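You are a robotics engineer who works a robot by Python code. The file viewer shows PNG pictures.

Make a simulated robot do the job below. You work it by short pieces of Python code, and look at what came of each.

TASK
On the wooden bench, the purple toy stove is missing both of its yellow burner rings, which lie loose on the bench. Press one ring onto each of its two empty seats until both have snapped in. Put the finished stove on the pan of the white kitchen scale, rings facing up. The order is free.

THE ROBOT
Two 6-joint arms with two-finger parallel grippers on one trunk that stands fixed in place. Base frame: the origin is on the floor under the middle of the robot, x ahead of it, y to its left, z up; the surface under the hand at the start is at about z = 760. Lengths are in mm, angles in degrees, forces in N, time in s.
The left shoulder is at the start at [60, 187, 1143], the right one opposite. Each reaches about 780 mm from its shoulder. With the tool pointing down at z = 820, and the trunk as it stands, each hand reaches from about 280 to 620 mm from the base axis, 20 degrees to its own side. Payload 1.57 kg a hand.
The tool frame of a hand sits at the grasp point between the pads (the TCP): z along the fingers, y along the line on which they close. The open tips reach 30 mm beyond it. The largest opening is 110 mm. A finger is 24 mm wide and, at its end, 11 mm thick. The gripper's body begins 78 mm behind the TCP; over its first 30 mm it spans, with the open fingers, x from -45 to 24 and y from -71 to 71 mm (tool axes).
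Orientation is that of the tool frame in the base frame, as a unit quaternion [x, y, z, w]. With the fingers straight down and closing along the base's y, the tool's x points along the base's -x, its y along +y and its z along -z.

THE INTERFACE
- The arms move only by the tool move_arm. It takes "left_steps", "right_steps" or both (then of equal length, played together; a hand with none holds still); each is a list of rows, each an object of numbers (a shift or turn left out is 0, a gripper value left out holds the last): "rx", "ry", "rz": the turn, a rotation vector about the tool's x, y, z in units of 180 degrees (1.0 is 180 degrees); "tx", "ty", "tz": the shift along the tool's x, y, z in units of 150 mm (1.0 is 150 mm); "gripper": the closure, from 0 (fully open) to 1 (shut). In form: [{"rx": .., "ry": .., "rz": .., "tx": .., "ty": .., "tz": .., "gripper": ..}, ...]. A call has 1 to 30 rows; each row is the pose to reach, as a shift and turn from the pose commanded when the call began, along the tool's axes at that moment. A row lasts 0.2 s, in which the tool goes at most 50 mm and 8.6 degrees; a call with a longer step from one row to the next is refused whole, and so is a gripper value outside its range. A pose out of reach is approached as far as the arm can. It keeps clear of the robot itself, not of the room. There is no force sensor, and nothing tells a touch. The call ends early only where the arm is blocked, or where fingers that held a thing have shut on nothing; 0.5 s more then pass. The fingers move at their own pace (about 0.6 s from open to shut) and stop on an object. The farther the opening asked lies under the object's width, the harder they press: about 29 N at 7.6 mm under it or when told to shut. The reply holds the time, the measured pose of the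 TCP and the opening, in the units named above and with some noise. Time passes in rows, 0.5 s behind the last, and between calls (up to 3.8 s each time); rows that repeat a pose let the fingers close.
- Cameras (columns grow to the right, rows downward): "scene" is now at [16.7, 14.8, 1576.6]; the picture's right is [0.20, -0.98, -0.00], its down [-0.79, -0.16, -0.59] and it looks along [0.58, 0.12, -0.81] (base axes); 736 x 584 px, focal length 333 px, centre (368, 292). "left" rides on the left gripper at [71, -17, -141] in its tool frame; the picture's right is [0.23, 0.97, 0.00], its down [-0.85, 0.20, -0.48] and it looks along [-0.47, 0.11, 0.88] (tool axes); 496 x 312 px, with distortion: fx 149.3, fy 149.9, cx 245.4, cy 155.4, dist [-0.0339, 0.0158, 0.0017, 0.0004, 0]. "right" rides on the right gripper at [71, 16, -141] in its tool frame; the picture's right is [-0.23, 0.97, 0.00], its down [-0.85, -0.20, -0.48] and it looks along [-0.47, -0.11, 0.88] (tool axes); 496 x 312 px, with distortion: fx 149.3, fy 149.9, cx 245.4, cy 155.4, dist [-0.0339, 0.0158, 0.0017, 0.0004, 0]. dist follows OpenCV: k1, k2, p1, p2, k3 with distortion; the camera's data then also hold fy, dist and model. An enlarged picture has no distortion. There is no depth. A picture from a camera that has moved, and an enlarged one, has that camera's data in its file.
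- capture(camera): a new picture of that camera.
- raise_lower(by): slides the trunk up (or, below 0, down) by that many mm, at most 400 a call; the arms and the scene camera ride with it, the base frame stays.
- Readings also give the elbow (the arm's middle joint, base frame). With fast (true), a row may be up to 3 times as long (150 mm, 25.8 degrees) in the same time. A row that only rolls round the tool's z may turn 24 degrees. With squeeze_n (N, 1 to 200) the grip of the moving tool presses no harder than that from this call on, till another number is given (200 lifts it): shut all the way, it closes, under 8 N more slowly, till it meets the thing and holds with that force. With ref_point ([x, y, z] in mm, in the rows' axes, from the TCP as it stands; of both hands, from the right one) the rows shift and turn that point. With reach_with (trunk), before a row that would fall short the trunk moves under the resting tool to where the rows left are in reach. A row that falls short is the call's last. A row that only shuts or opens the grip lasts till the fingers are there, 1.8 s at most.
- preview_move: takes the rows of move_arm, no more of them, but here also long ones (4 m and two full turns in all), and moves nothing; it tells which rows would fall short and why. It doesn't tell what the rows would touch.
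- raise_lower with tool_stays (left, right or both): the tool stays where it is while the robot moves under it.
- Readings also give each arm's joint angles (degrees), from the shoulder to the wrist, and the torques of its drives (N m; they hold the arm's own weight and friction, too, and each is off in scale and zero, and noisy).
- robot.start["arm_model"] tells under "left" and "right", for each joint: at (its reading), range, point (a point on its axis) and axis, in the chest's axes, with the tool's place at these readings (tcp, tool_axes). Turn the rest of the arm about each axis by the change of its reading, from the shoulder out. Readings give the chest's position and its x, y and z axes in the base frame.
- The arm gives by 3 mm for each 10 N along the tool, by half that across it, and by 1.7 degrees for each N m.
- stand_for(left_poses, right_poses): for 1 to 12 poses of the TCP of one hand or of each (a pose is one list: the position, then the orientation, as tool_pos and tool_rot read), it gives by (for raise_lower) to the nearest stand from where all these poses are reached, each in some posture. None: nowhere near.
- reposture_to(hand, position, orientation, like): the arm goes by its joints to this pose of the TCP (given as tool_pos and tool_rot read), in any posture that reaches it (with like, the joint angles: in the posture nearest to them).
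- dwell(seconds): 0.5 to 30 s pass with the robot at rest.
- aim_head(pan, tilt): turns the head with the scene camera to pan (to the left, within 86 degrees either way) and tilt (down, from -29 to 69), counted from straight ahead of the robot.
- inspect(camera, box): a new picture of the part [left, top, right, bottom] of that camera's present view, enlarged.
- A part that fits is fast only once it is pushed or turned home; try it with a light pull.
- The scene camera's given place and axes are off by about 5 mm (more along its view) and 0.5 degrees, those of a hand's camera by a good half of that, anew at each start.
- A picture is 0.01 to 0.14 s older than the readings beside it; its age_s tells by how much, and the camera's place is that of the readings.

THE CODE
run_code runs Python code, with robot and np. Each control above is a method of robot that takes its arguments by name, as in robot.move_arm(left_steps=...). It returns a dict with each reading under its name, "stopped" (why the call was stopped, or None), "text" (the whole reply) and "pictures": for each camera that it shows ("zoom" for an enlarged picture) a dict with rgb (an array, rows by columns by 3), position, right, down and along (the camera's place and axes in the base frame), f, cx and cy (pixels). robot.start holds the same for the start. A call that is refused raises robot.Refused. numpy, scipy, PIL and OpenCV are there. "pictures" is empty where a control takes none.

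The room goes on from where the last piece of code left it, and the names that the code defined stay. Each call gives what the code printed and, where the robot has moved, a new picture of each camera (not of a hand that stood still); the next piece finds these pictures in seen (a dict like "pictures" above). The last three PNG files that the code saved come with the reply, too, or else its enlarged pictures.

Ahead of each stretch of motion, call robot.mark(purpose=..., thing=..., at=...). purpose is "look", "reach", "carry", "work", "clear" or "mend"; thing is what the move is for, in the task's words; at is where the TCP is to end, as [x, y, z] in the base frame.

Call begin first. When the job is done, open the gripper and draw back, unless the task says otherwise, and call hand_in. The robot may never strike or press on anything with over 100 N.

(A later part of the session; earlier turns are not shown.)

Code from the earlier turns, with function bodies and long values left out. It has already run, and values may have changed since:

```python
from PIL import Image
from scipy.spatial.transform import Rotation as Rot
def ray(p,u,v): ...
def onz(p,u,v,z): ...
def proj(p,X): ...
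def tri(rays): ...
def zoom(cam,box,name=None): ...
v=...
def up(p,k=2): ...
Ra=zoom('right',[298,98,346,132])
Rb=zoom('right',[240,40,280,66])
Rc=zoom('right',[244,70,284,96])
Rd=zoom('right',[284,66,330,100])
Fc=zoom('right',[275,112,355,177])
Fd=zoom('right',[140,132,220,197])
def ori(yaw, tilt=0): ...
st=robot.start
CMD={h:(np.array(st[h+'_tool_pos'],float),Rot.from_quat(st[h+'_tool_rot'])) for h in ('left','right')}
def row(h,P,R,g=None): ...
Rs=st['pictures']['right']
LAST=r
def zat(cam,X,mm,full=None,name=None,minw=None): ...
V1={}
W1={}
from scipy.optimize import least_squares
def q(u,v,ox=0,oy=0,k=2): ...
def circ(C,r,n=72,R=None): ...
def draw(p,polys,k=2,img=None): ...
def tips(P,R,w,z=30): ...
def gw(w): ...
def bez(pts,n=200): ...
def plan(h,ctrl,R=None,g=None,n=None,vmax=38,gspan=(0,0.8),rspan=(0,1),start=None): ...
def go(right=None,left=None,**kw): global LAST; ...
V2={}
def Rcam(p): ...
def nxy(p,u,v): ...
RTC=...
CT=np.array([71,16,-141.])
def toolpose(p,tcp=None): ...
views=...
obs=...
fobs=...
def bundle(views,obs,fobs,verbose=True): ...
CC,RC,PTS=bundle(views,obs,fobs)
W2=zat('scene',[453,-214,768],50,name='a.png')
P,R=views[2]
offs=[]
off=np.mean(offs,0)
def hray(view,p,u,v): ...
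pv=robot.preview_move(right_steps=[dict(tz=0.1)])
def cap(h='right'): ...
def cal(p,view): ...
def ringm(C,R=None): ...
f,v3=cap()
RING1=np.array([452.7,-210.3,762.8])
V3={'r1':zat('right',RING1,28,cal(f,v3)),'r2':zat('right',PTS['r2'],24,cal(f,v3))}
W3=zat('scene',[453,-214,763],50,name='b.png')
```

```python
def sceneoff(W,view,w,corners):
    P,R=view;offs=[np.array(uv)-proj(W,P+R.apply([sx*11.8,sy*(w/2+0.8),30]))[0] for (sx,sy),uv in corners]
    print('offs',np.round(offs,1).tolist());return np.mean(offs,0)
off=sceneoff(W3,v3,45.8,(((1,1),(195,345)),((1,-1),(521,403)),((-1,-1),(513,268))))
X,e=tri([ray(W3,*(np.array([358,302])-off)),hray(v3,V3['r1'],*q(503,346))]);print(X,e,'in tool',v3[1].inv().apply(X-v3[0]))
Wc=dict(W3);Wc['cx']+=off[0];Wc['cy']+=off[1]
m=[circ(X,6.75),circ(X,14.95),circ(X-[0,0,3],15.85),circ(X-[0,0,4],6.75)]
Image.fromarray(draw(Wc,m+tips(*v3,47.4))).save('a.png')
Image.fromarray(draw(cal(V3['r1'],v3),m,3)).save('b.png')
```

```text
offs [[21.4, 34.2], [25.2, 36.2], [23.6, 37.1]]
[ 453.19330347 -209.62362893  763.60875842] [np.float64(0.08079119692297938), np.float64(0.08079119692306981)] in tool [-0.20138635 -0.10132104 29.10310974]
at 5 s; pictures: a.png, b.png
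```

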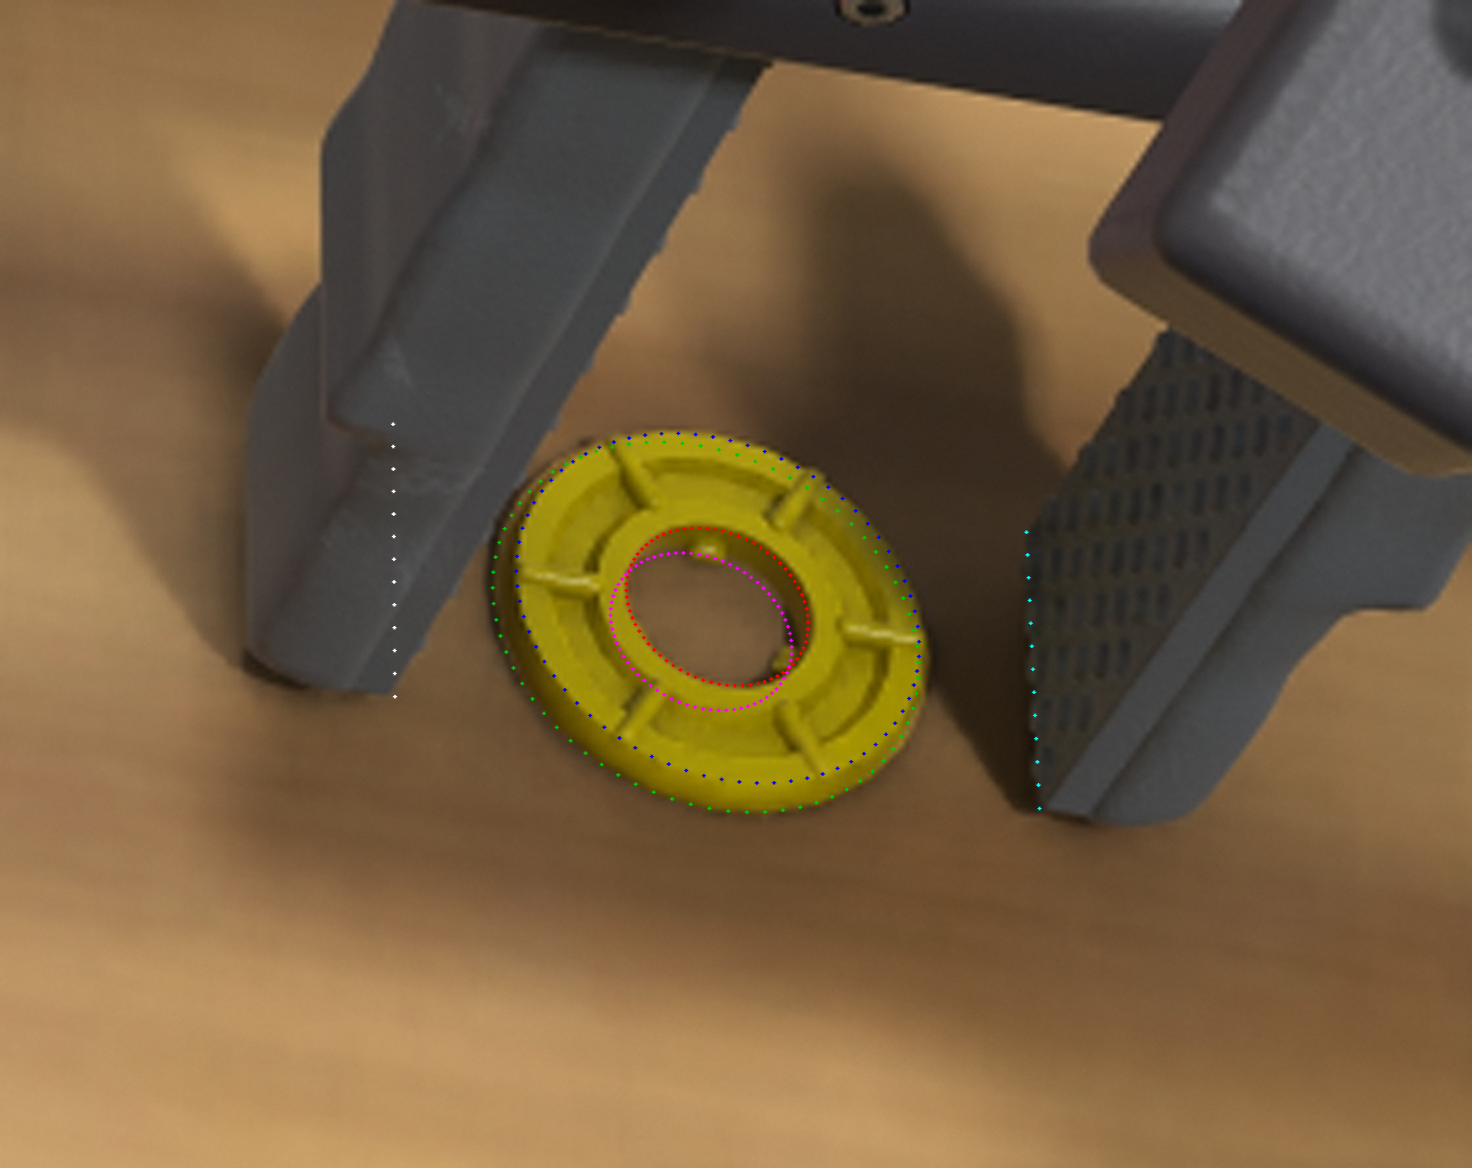

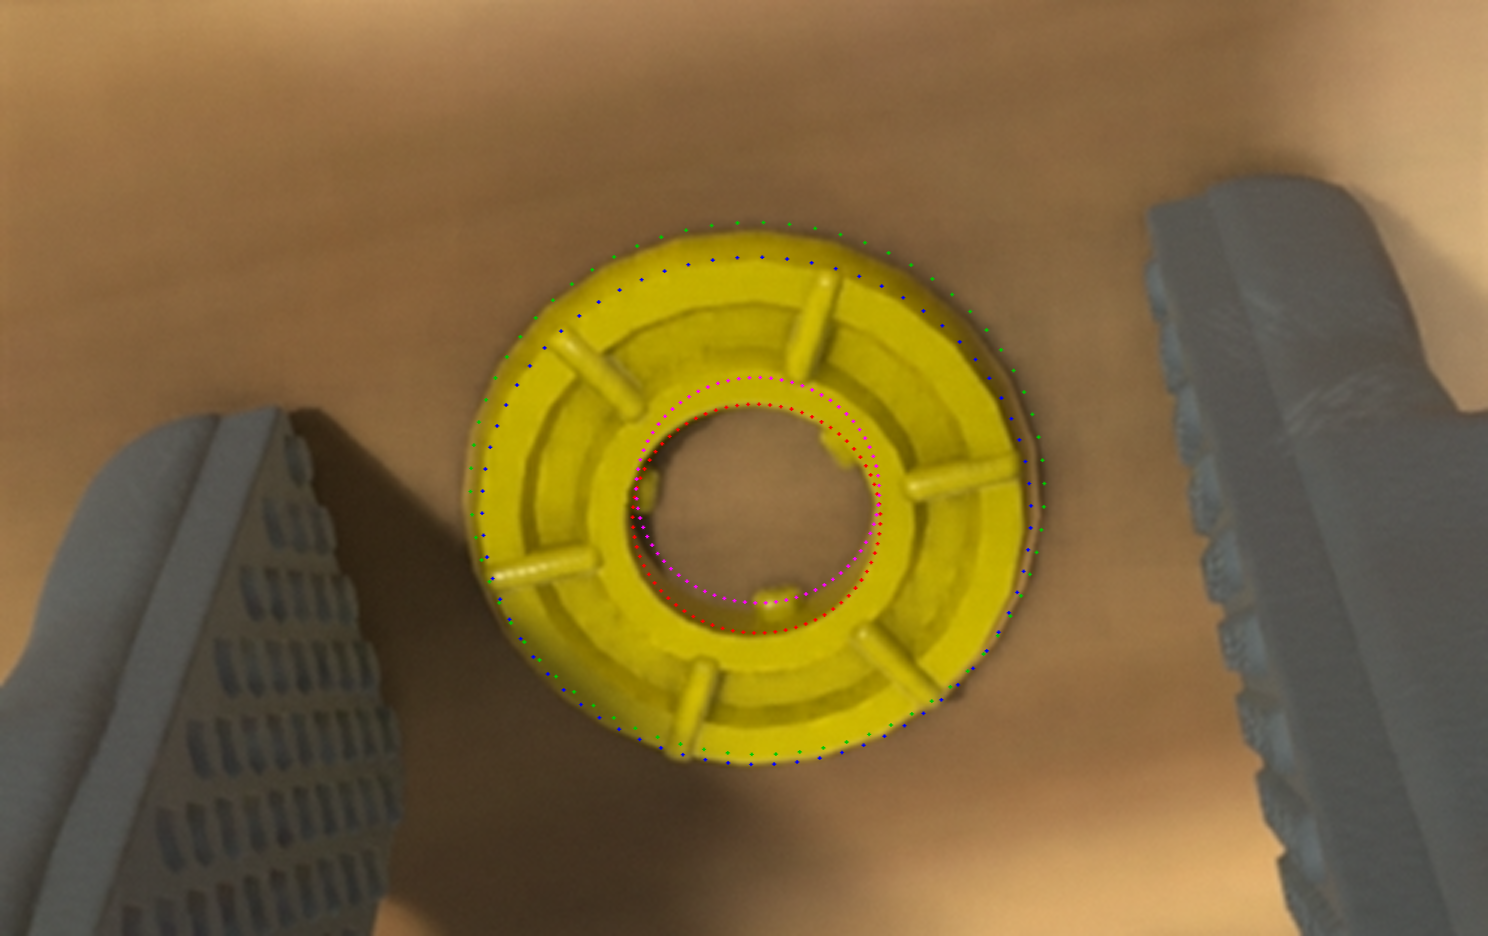

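```python
r=go(right=plan('right',[[454,-208.5,786.7]],g=gw(37),n=2,gspan=(0,1)))
def holefit(p,C,r=6.75,R=None,rng=2.0):
    # yellow-mask outline of the ring, fitted by shifting the model in the picture
    pass
def look(C,mm=28,smm=40,w=None,extra=[],R=None):
    global f,v,V,W
    f,v=cap();print('view',v[0].round(2))
    V=zat('right',C,mm,cal(f,v));W=zat('scene',np.array(C)+[-3,-3,0],smm)
    w=w or LAST['right_gripper_width']
    Image.fromarray(draw(cal(V,v),tips(*v,w+1.6)+extra,3)).save('a.png');Image.fromarray(up(W,2)).save('b.png')
look(RING1)
```

```text
right t 5.9 cmd [ 454.  -208.5  786.7] meas [454.3, -209.2, 789.8] diff [ 0.3 -0.7  3.1] rot err [-0.23  0.23  0.  ] w 36.4
  q [3.1, 44.7, 0.0, 101.0, -0.3, 34.4, -2.9] tau [-0.06, -10.96, -0.29, -2.21, 0.26, 0.2, 0.24] chest [1.1, 0.3, 1041.3]
view [ 453.44 -209.03  789.46]
at 6 s; pictures: scene, right, a.png, b.png
```

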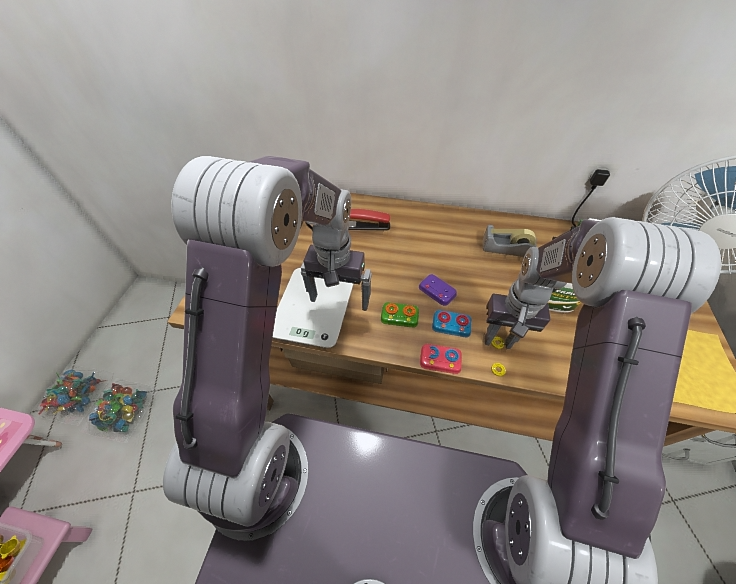

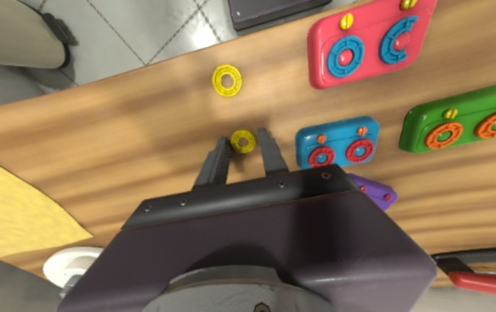

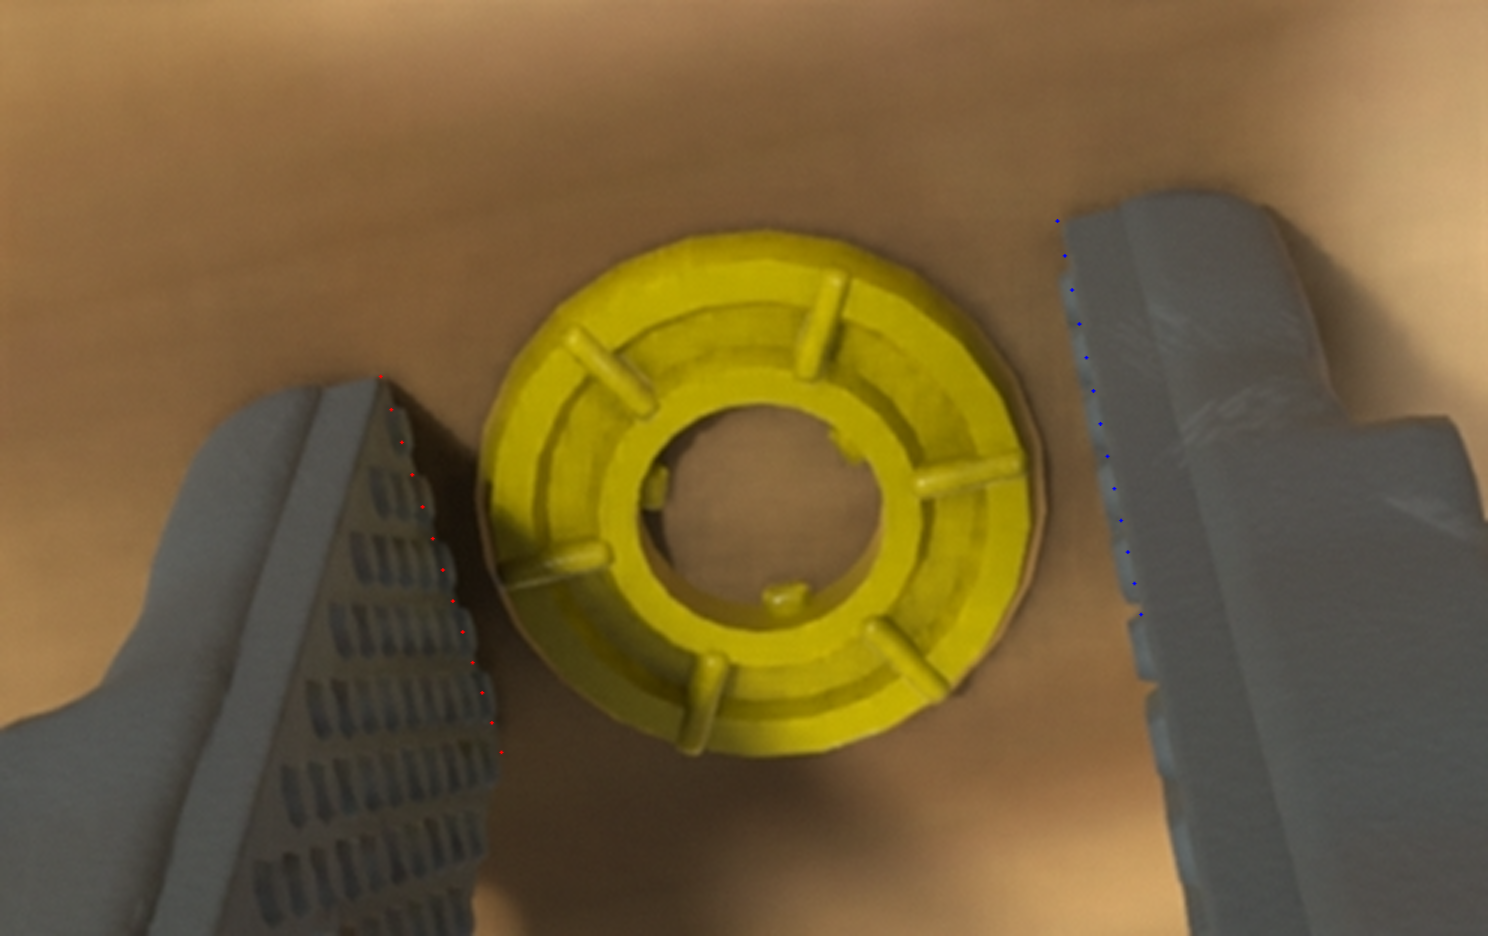

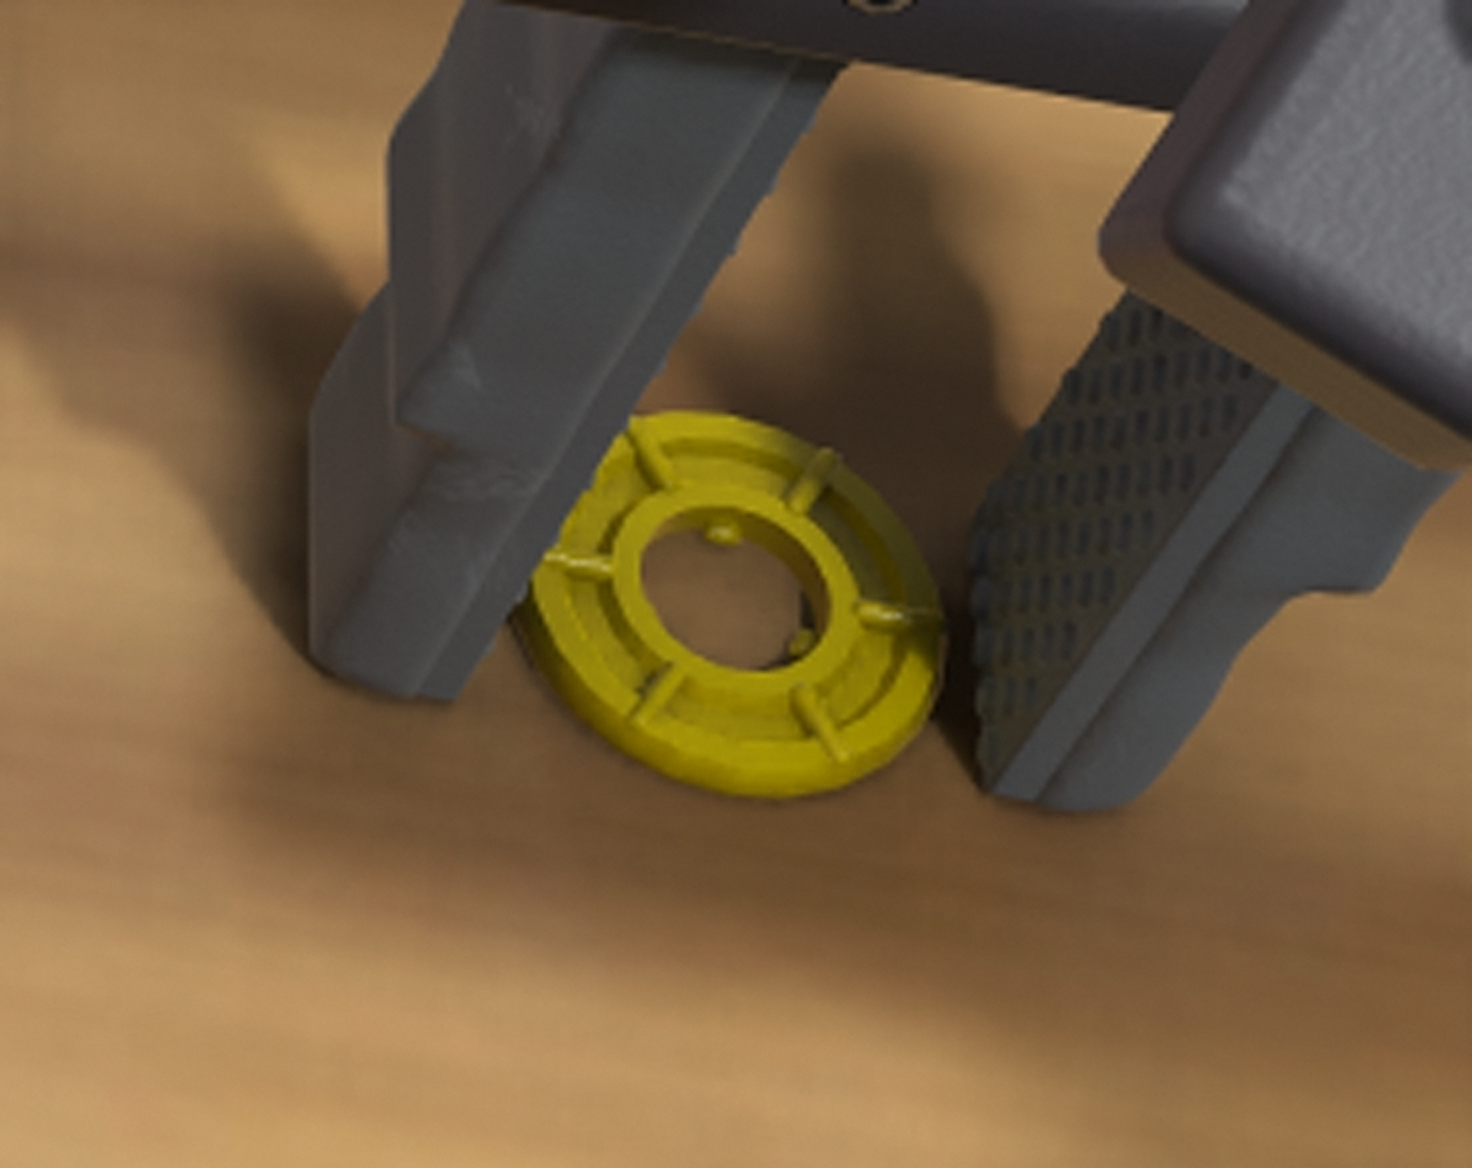

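```python
off=sceneoff(W,v,36.6,(((1,1),q(453,702)),((1,-1),q(988,793))))
X,e=tri([ray(W,*(np.array(q(735,589))-off)),hray(v,V,*q(762,517,k=3))]);print(X,e,'in tool',v[1].inv().apply(X-v[0]))
V4,v4=V,v
P,R=CMD['right']
r=go(right=[(P,R,gw(30)),(P,R,gw(18))])
look(RING1)
```

```text
offs [[25.9, 35.7], [31.5, 35.0]]
[ 452.62055335 -209.1248844   763.94105643] [np.float64(0.04480556338673672), np.float64(0.044805563386617876)] in tool [ 0.74100841 -0.03785427 25.52513835]
right t 7.1 cmd [ 454.  -208.5  786.7] meas [454.0, -209.5, 789.7] diff [ 0. -1.  3.] rot err [-0.11 -0.11 -0.11] w 30.2
  q [3.1, 44.5, 0.0, 101.3, -0.2, 34.1, -2.8] tau [0.23, -10.83, -0.61, -2.14, 0.33, 0.33, 0.22] chest [1.3, 0.1, 1041.3]
view [ 453.86 -209.5   789.42]
at 7 s; pictures: scene, right, a.png, b.png
```

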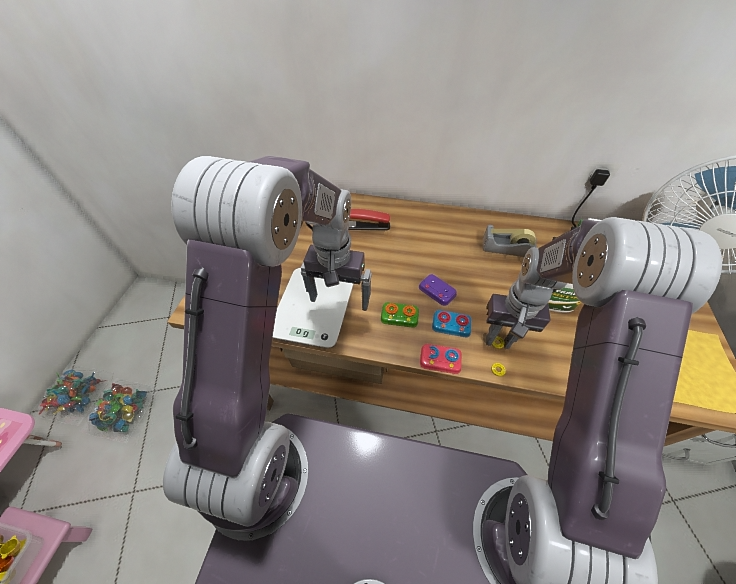

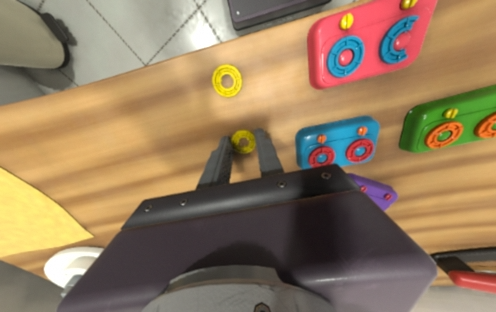

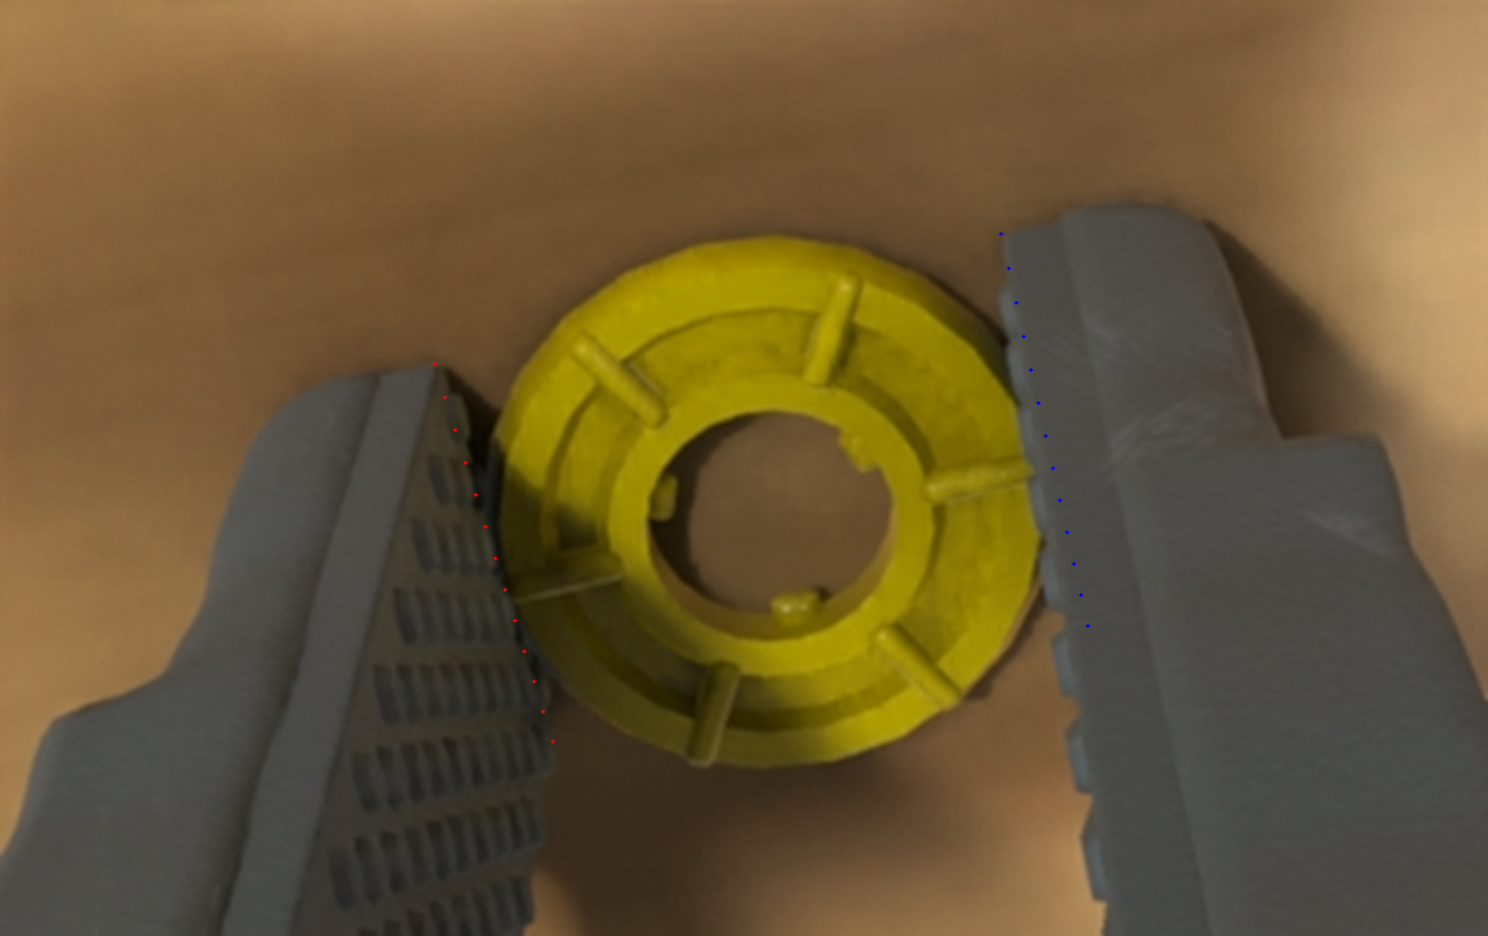

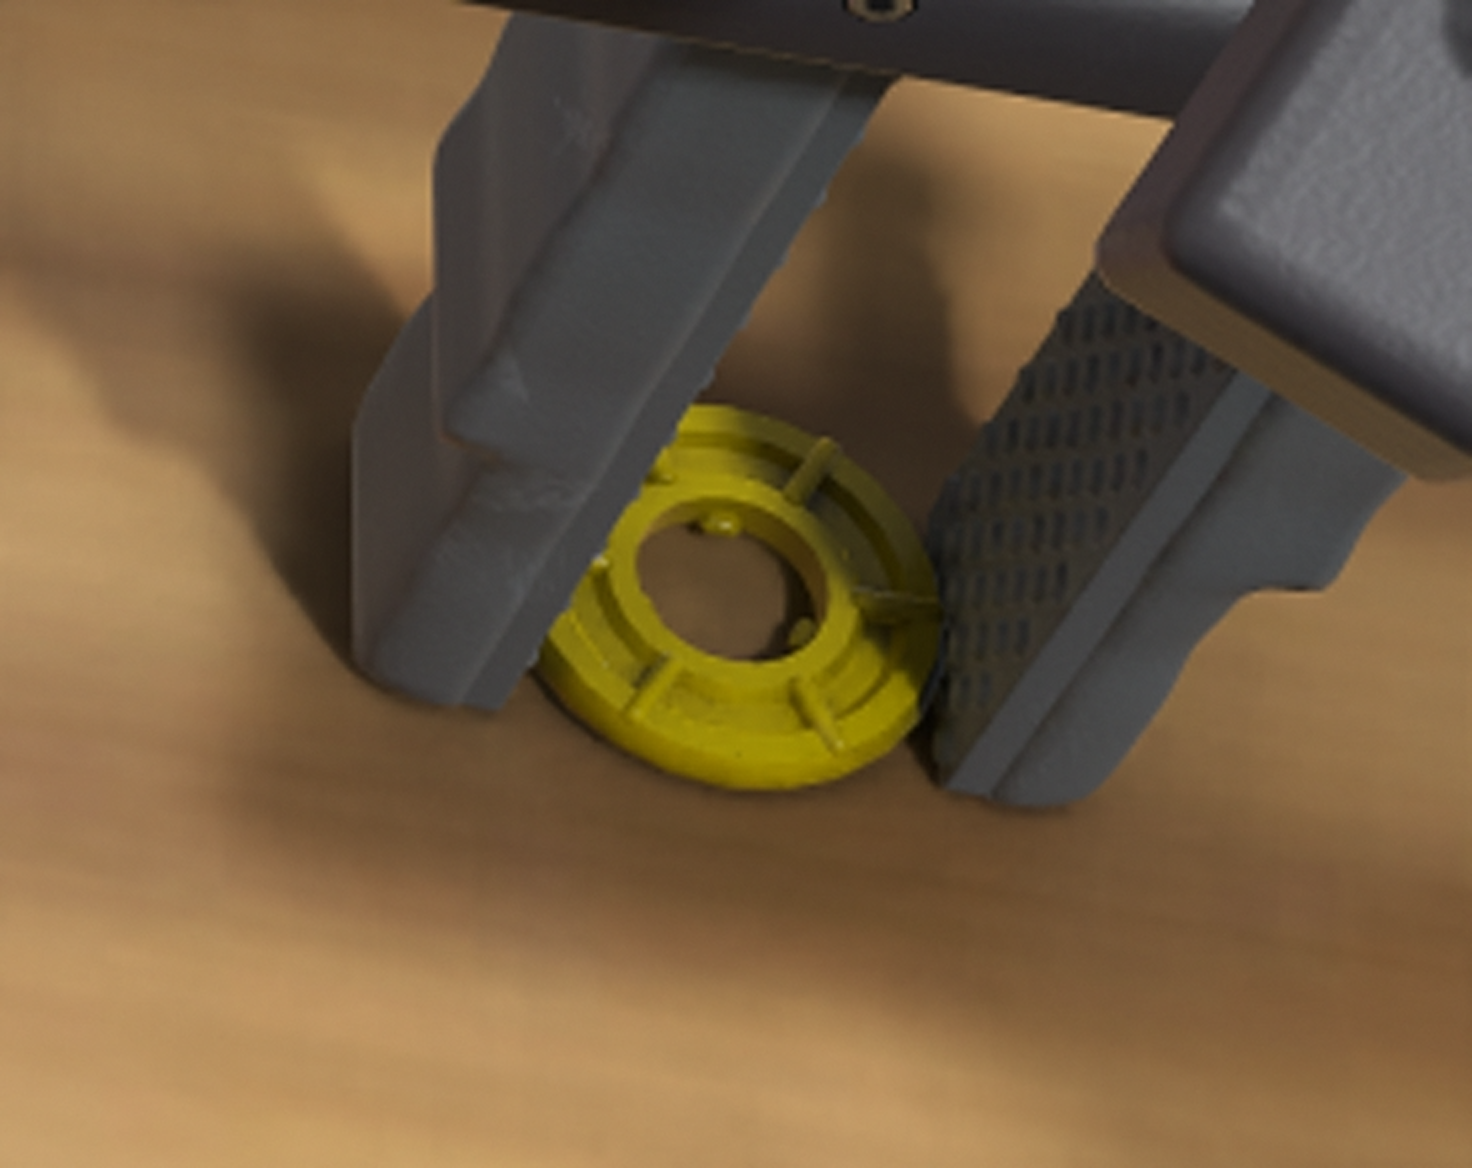

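```python
V5,v5,W5=V,v,W
robot.mark(purpose='carry',thing='first yellow burner ring to the right seat of the purple stove',at=[572,-80,808])
pl=plan('right',[[454,-208.5,860],[572,-80,880],[572.5,-79.5,818]],ori(0,0))
print(len(pl),robot.preview_move(right_steps=[row('right',*x) for x in pl])['text'])
r=go(right=pl)
ST2=np.array([572.2,-80.2,778.5])
look(ST2+[0,0,6],mm=30,smm=45)
V6,v6,W6,f6=V,v,W,f
```

```text
9 every row is in reach
right t 9.4 cmd [572.5 -79.5 818. ] meas [570.6, -80.2, 820.5] diff [-1.9 -0.7  2.5] rot err [-0.11  0.   -0.11] w 30.2
  q [-12.0, 66.0, 0.0, 46.1, -0.1, 67.9, 12.1] tau [0.77, -15.45, -0.71, -4.88, 0.13, 0.25, 0.19] chest [1.9, -0.3, 1043.9]
view [570.48 -79.96 820.2 ]
at 9 s; pictures: scene, right, a.png, b.png
```

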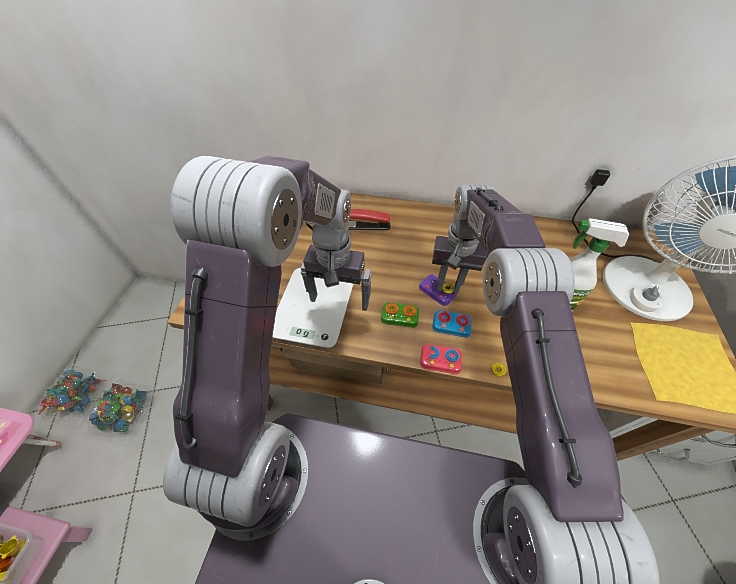

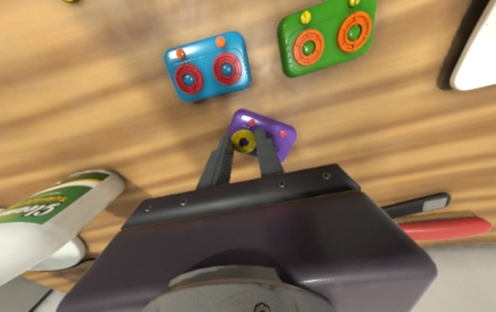

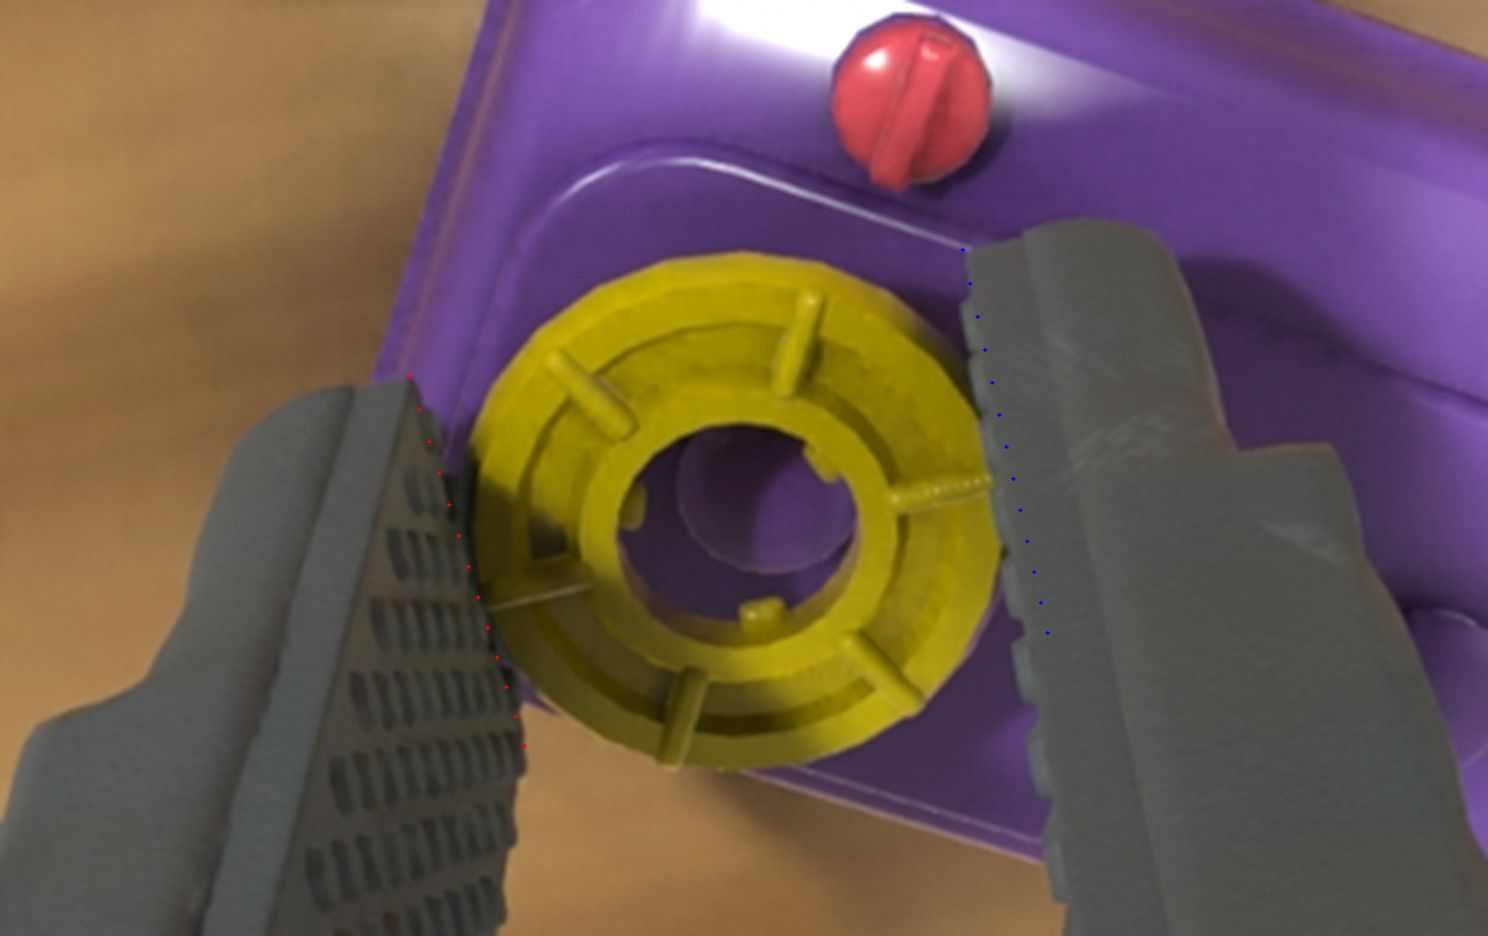

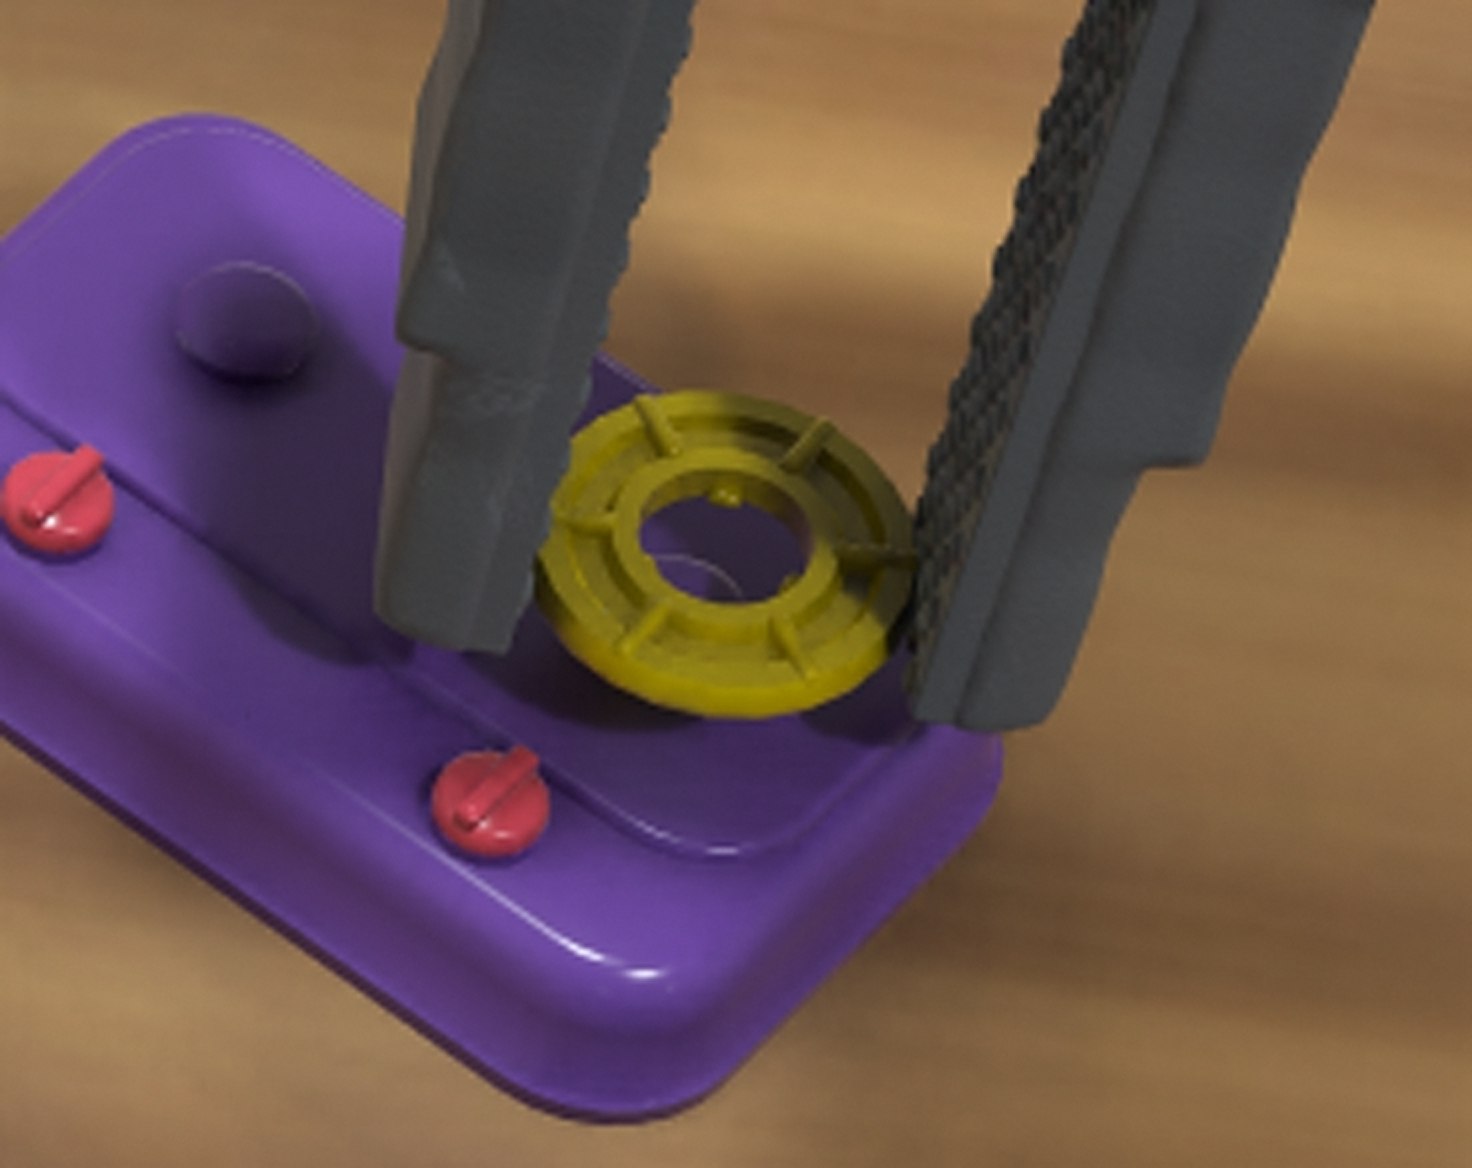

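```python
off=sceneoff(W,v,30.2,(((1,1),q(508,652)),((1,-1),q(915,720))))
def both(us,uh):
    X,e=tri([ray(W,*(np.array(q(*us))-off)),hray(v,V,*q(*uh,k=3))])
    o,d=hray(v,V,*q(*uh,k=3));X=o+d*((X-o)@d)
    print(X.round(2),np.round(e,2),'in tool',v[1].inv().apply(X-v[0]).round(2));return X
Xr=both((725,537),(739,535));Xs=both((677,614),(769,487));Xk=both((491,804),(911,99))
o,d=hray(v5,V5,*q(770,525,k=3));print('ring at grasp',v5[1].inv().apply(o+d*(764-o[2])/d[2]-v5[0]))
def shifted(W,off):
    Wc=dict(W);Wc['cx']+=off[0];Wc['cy']+=off[1];return Wc
m=[circ(Xr,6.7),circ(Xr,14.85),circ(Xs,5.55,36),circ(Xk,4.5,24)]
Vz=zat('right',Xr,17,cal(f,v))
Image.fromarray(draw(cal(Vz,v),m,3)).save('a.png');Image.fromarray(draw(shifted(W,off),m)).save('b.png')
Lz=zat('left',Xs+[0,0,5],45);Image.fromarray(up(Lz,3)).save('c.png')
```

```text
offs [[7.8, 31.6], [11.7, 33.2]]
[570.04 -79.61 795.2 ] [0.05 0.05] in tool [ 0.36  0.4  25.  ]
[573.96 -78.92 779.51] [0.29 0.29] in tool [-3.61  1.15 40.68]
[553.3  -65.38 777.14] [0.12 0.12] in tool [17.09 14.61 43.08]
ring at grasp [ 0.25449616  0.25638859 25.42027469]
at 9 s; pictures: a.png, b.png, c.png
```

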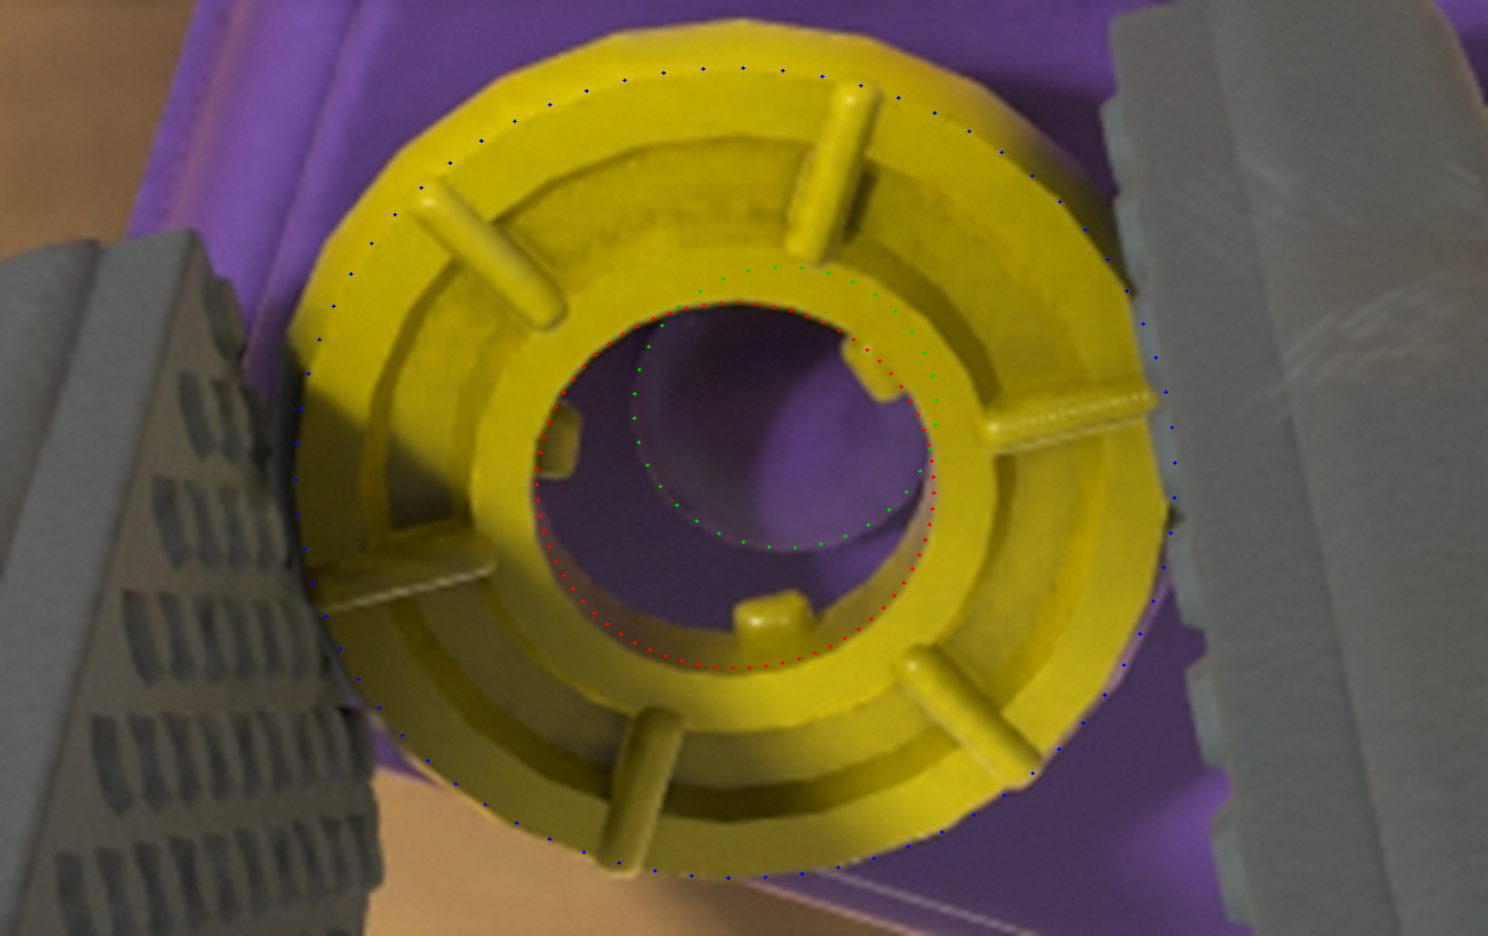

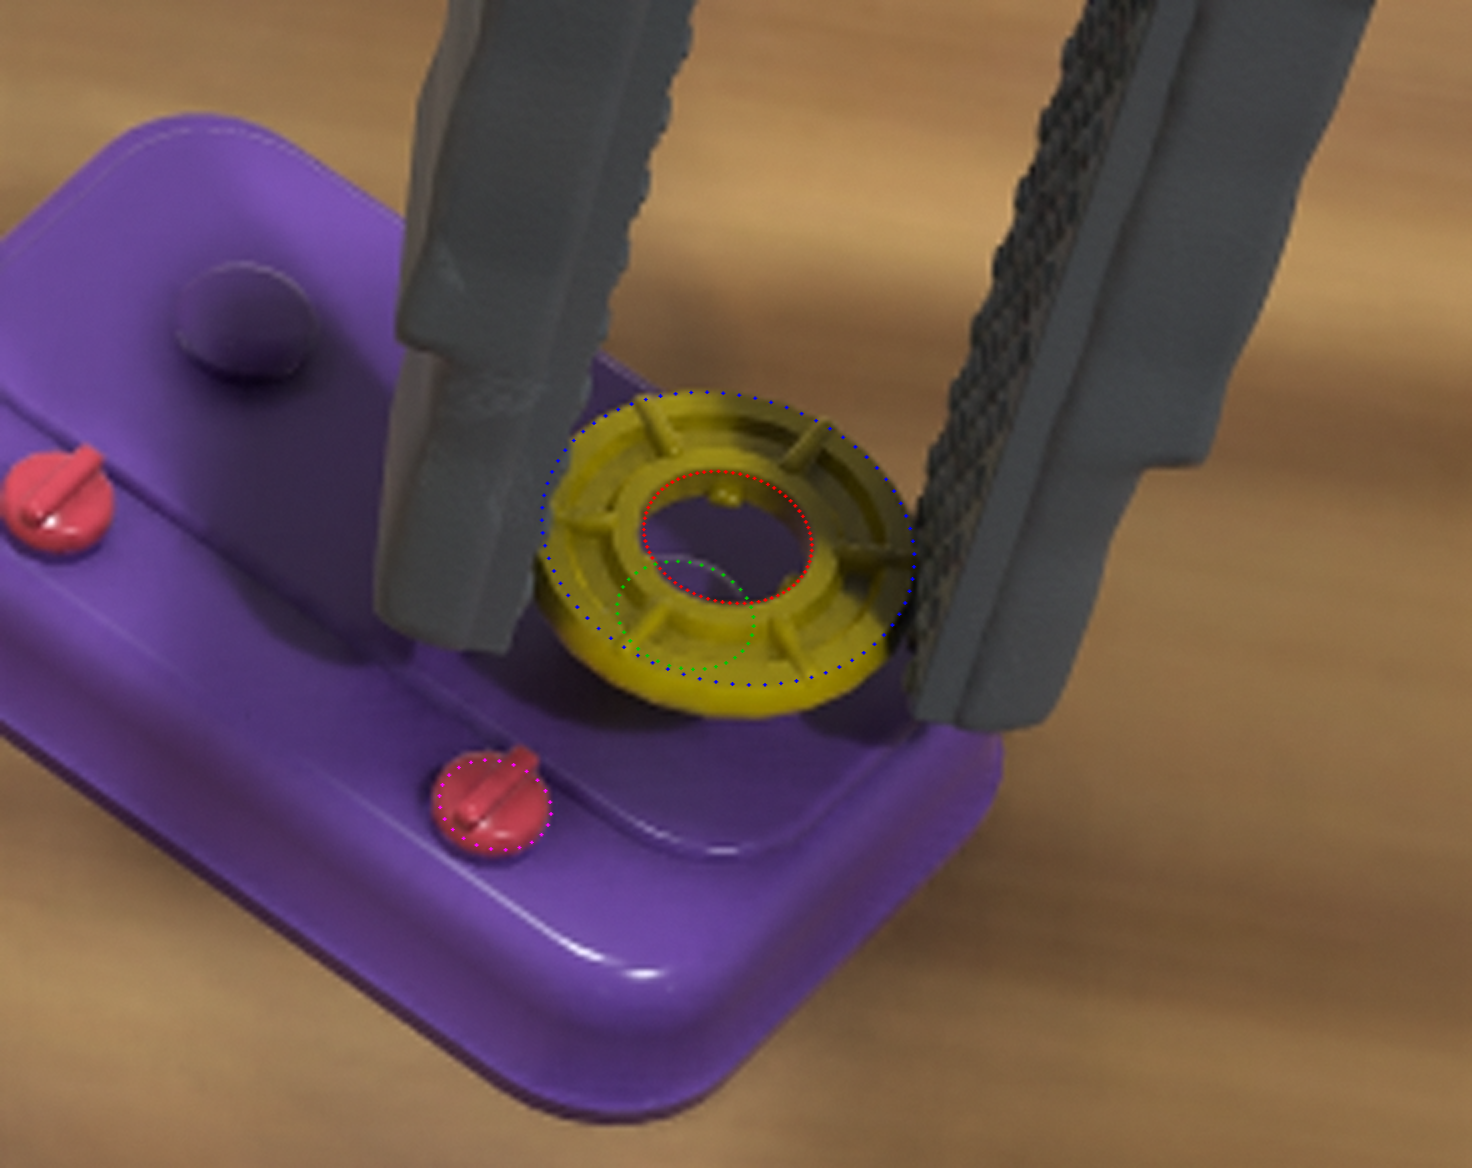

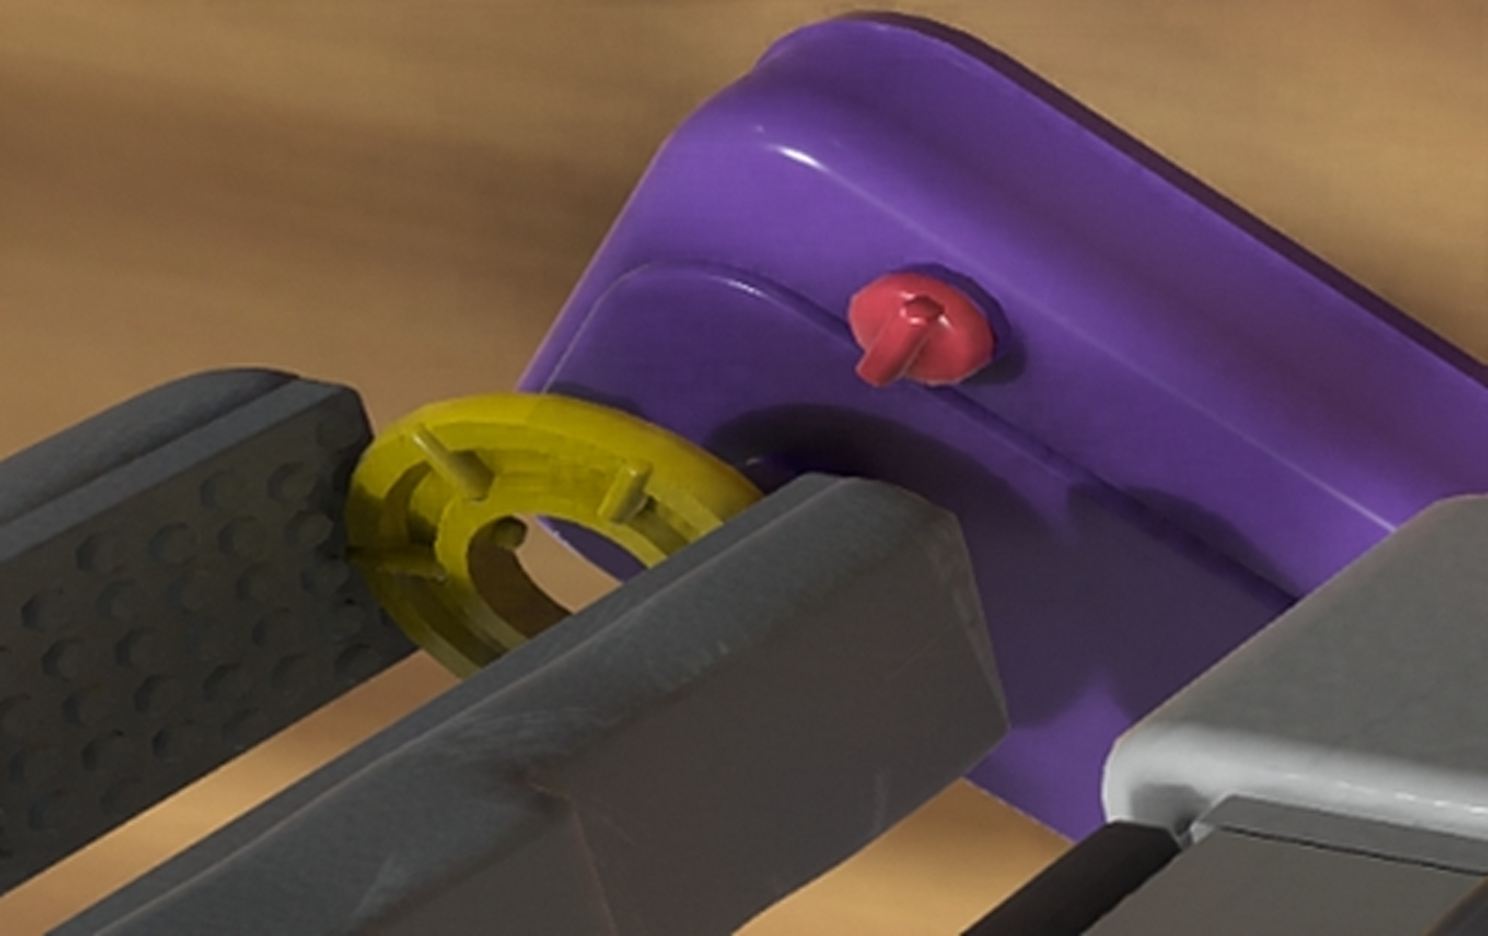

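```python
P,R=CMD['right']
r=go(right=plan('right',[P+[3.4,0.6,-4],P+[3.4,0.6,-9]],n=3))
look(Xs+[0,0,4],mm=19,smm=45)
Lz2=zat('left',Xs+[0,0,5],45);Image.fromarray(up(Lz2,3)).save('c.png')
```

```text
right t 10.9 cmd [575.9 -78.9 809. ] meas [575.3, -79.1, 809.3] diff [-0.6 -0.2  0.3] rot err [-0.11  0.23 -0.11] w 30.2
  q [-11.9, 69.0, 0.0, 42.6, -0.1, 68.5, 12.0] tau [0.77, -15.92, -0.41, -4.04, 0.15, 0.05, 0.2] chest [2.0, -0.3, 1043.8]
view [575.59 -79.19 809.7 ]
at 11 s; pictures: scene, right, a.png, b.png, c.png
```

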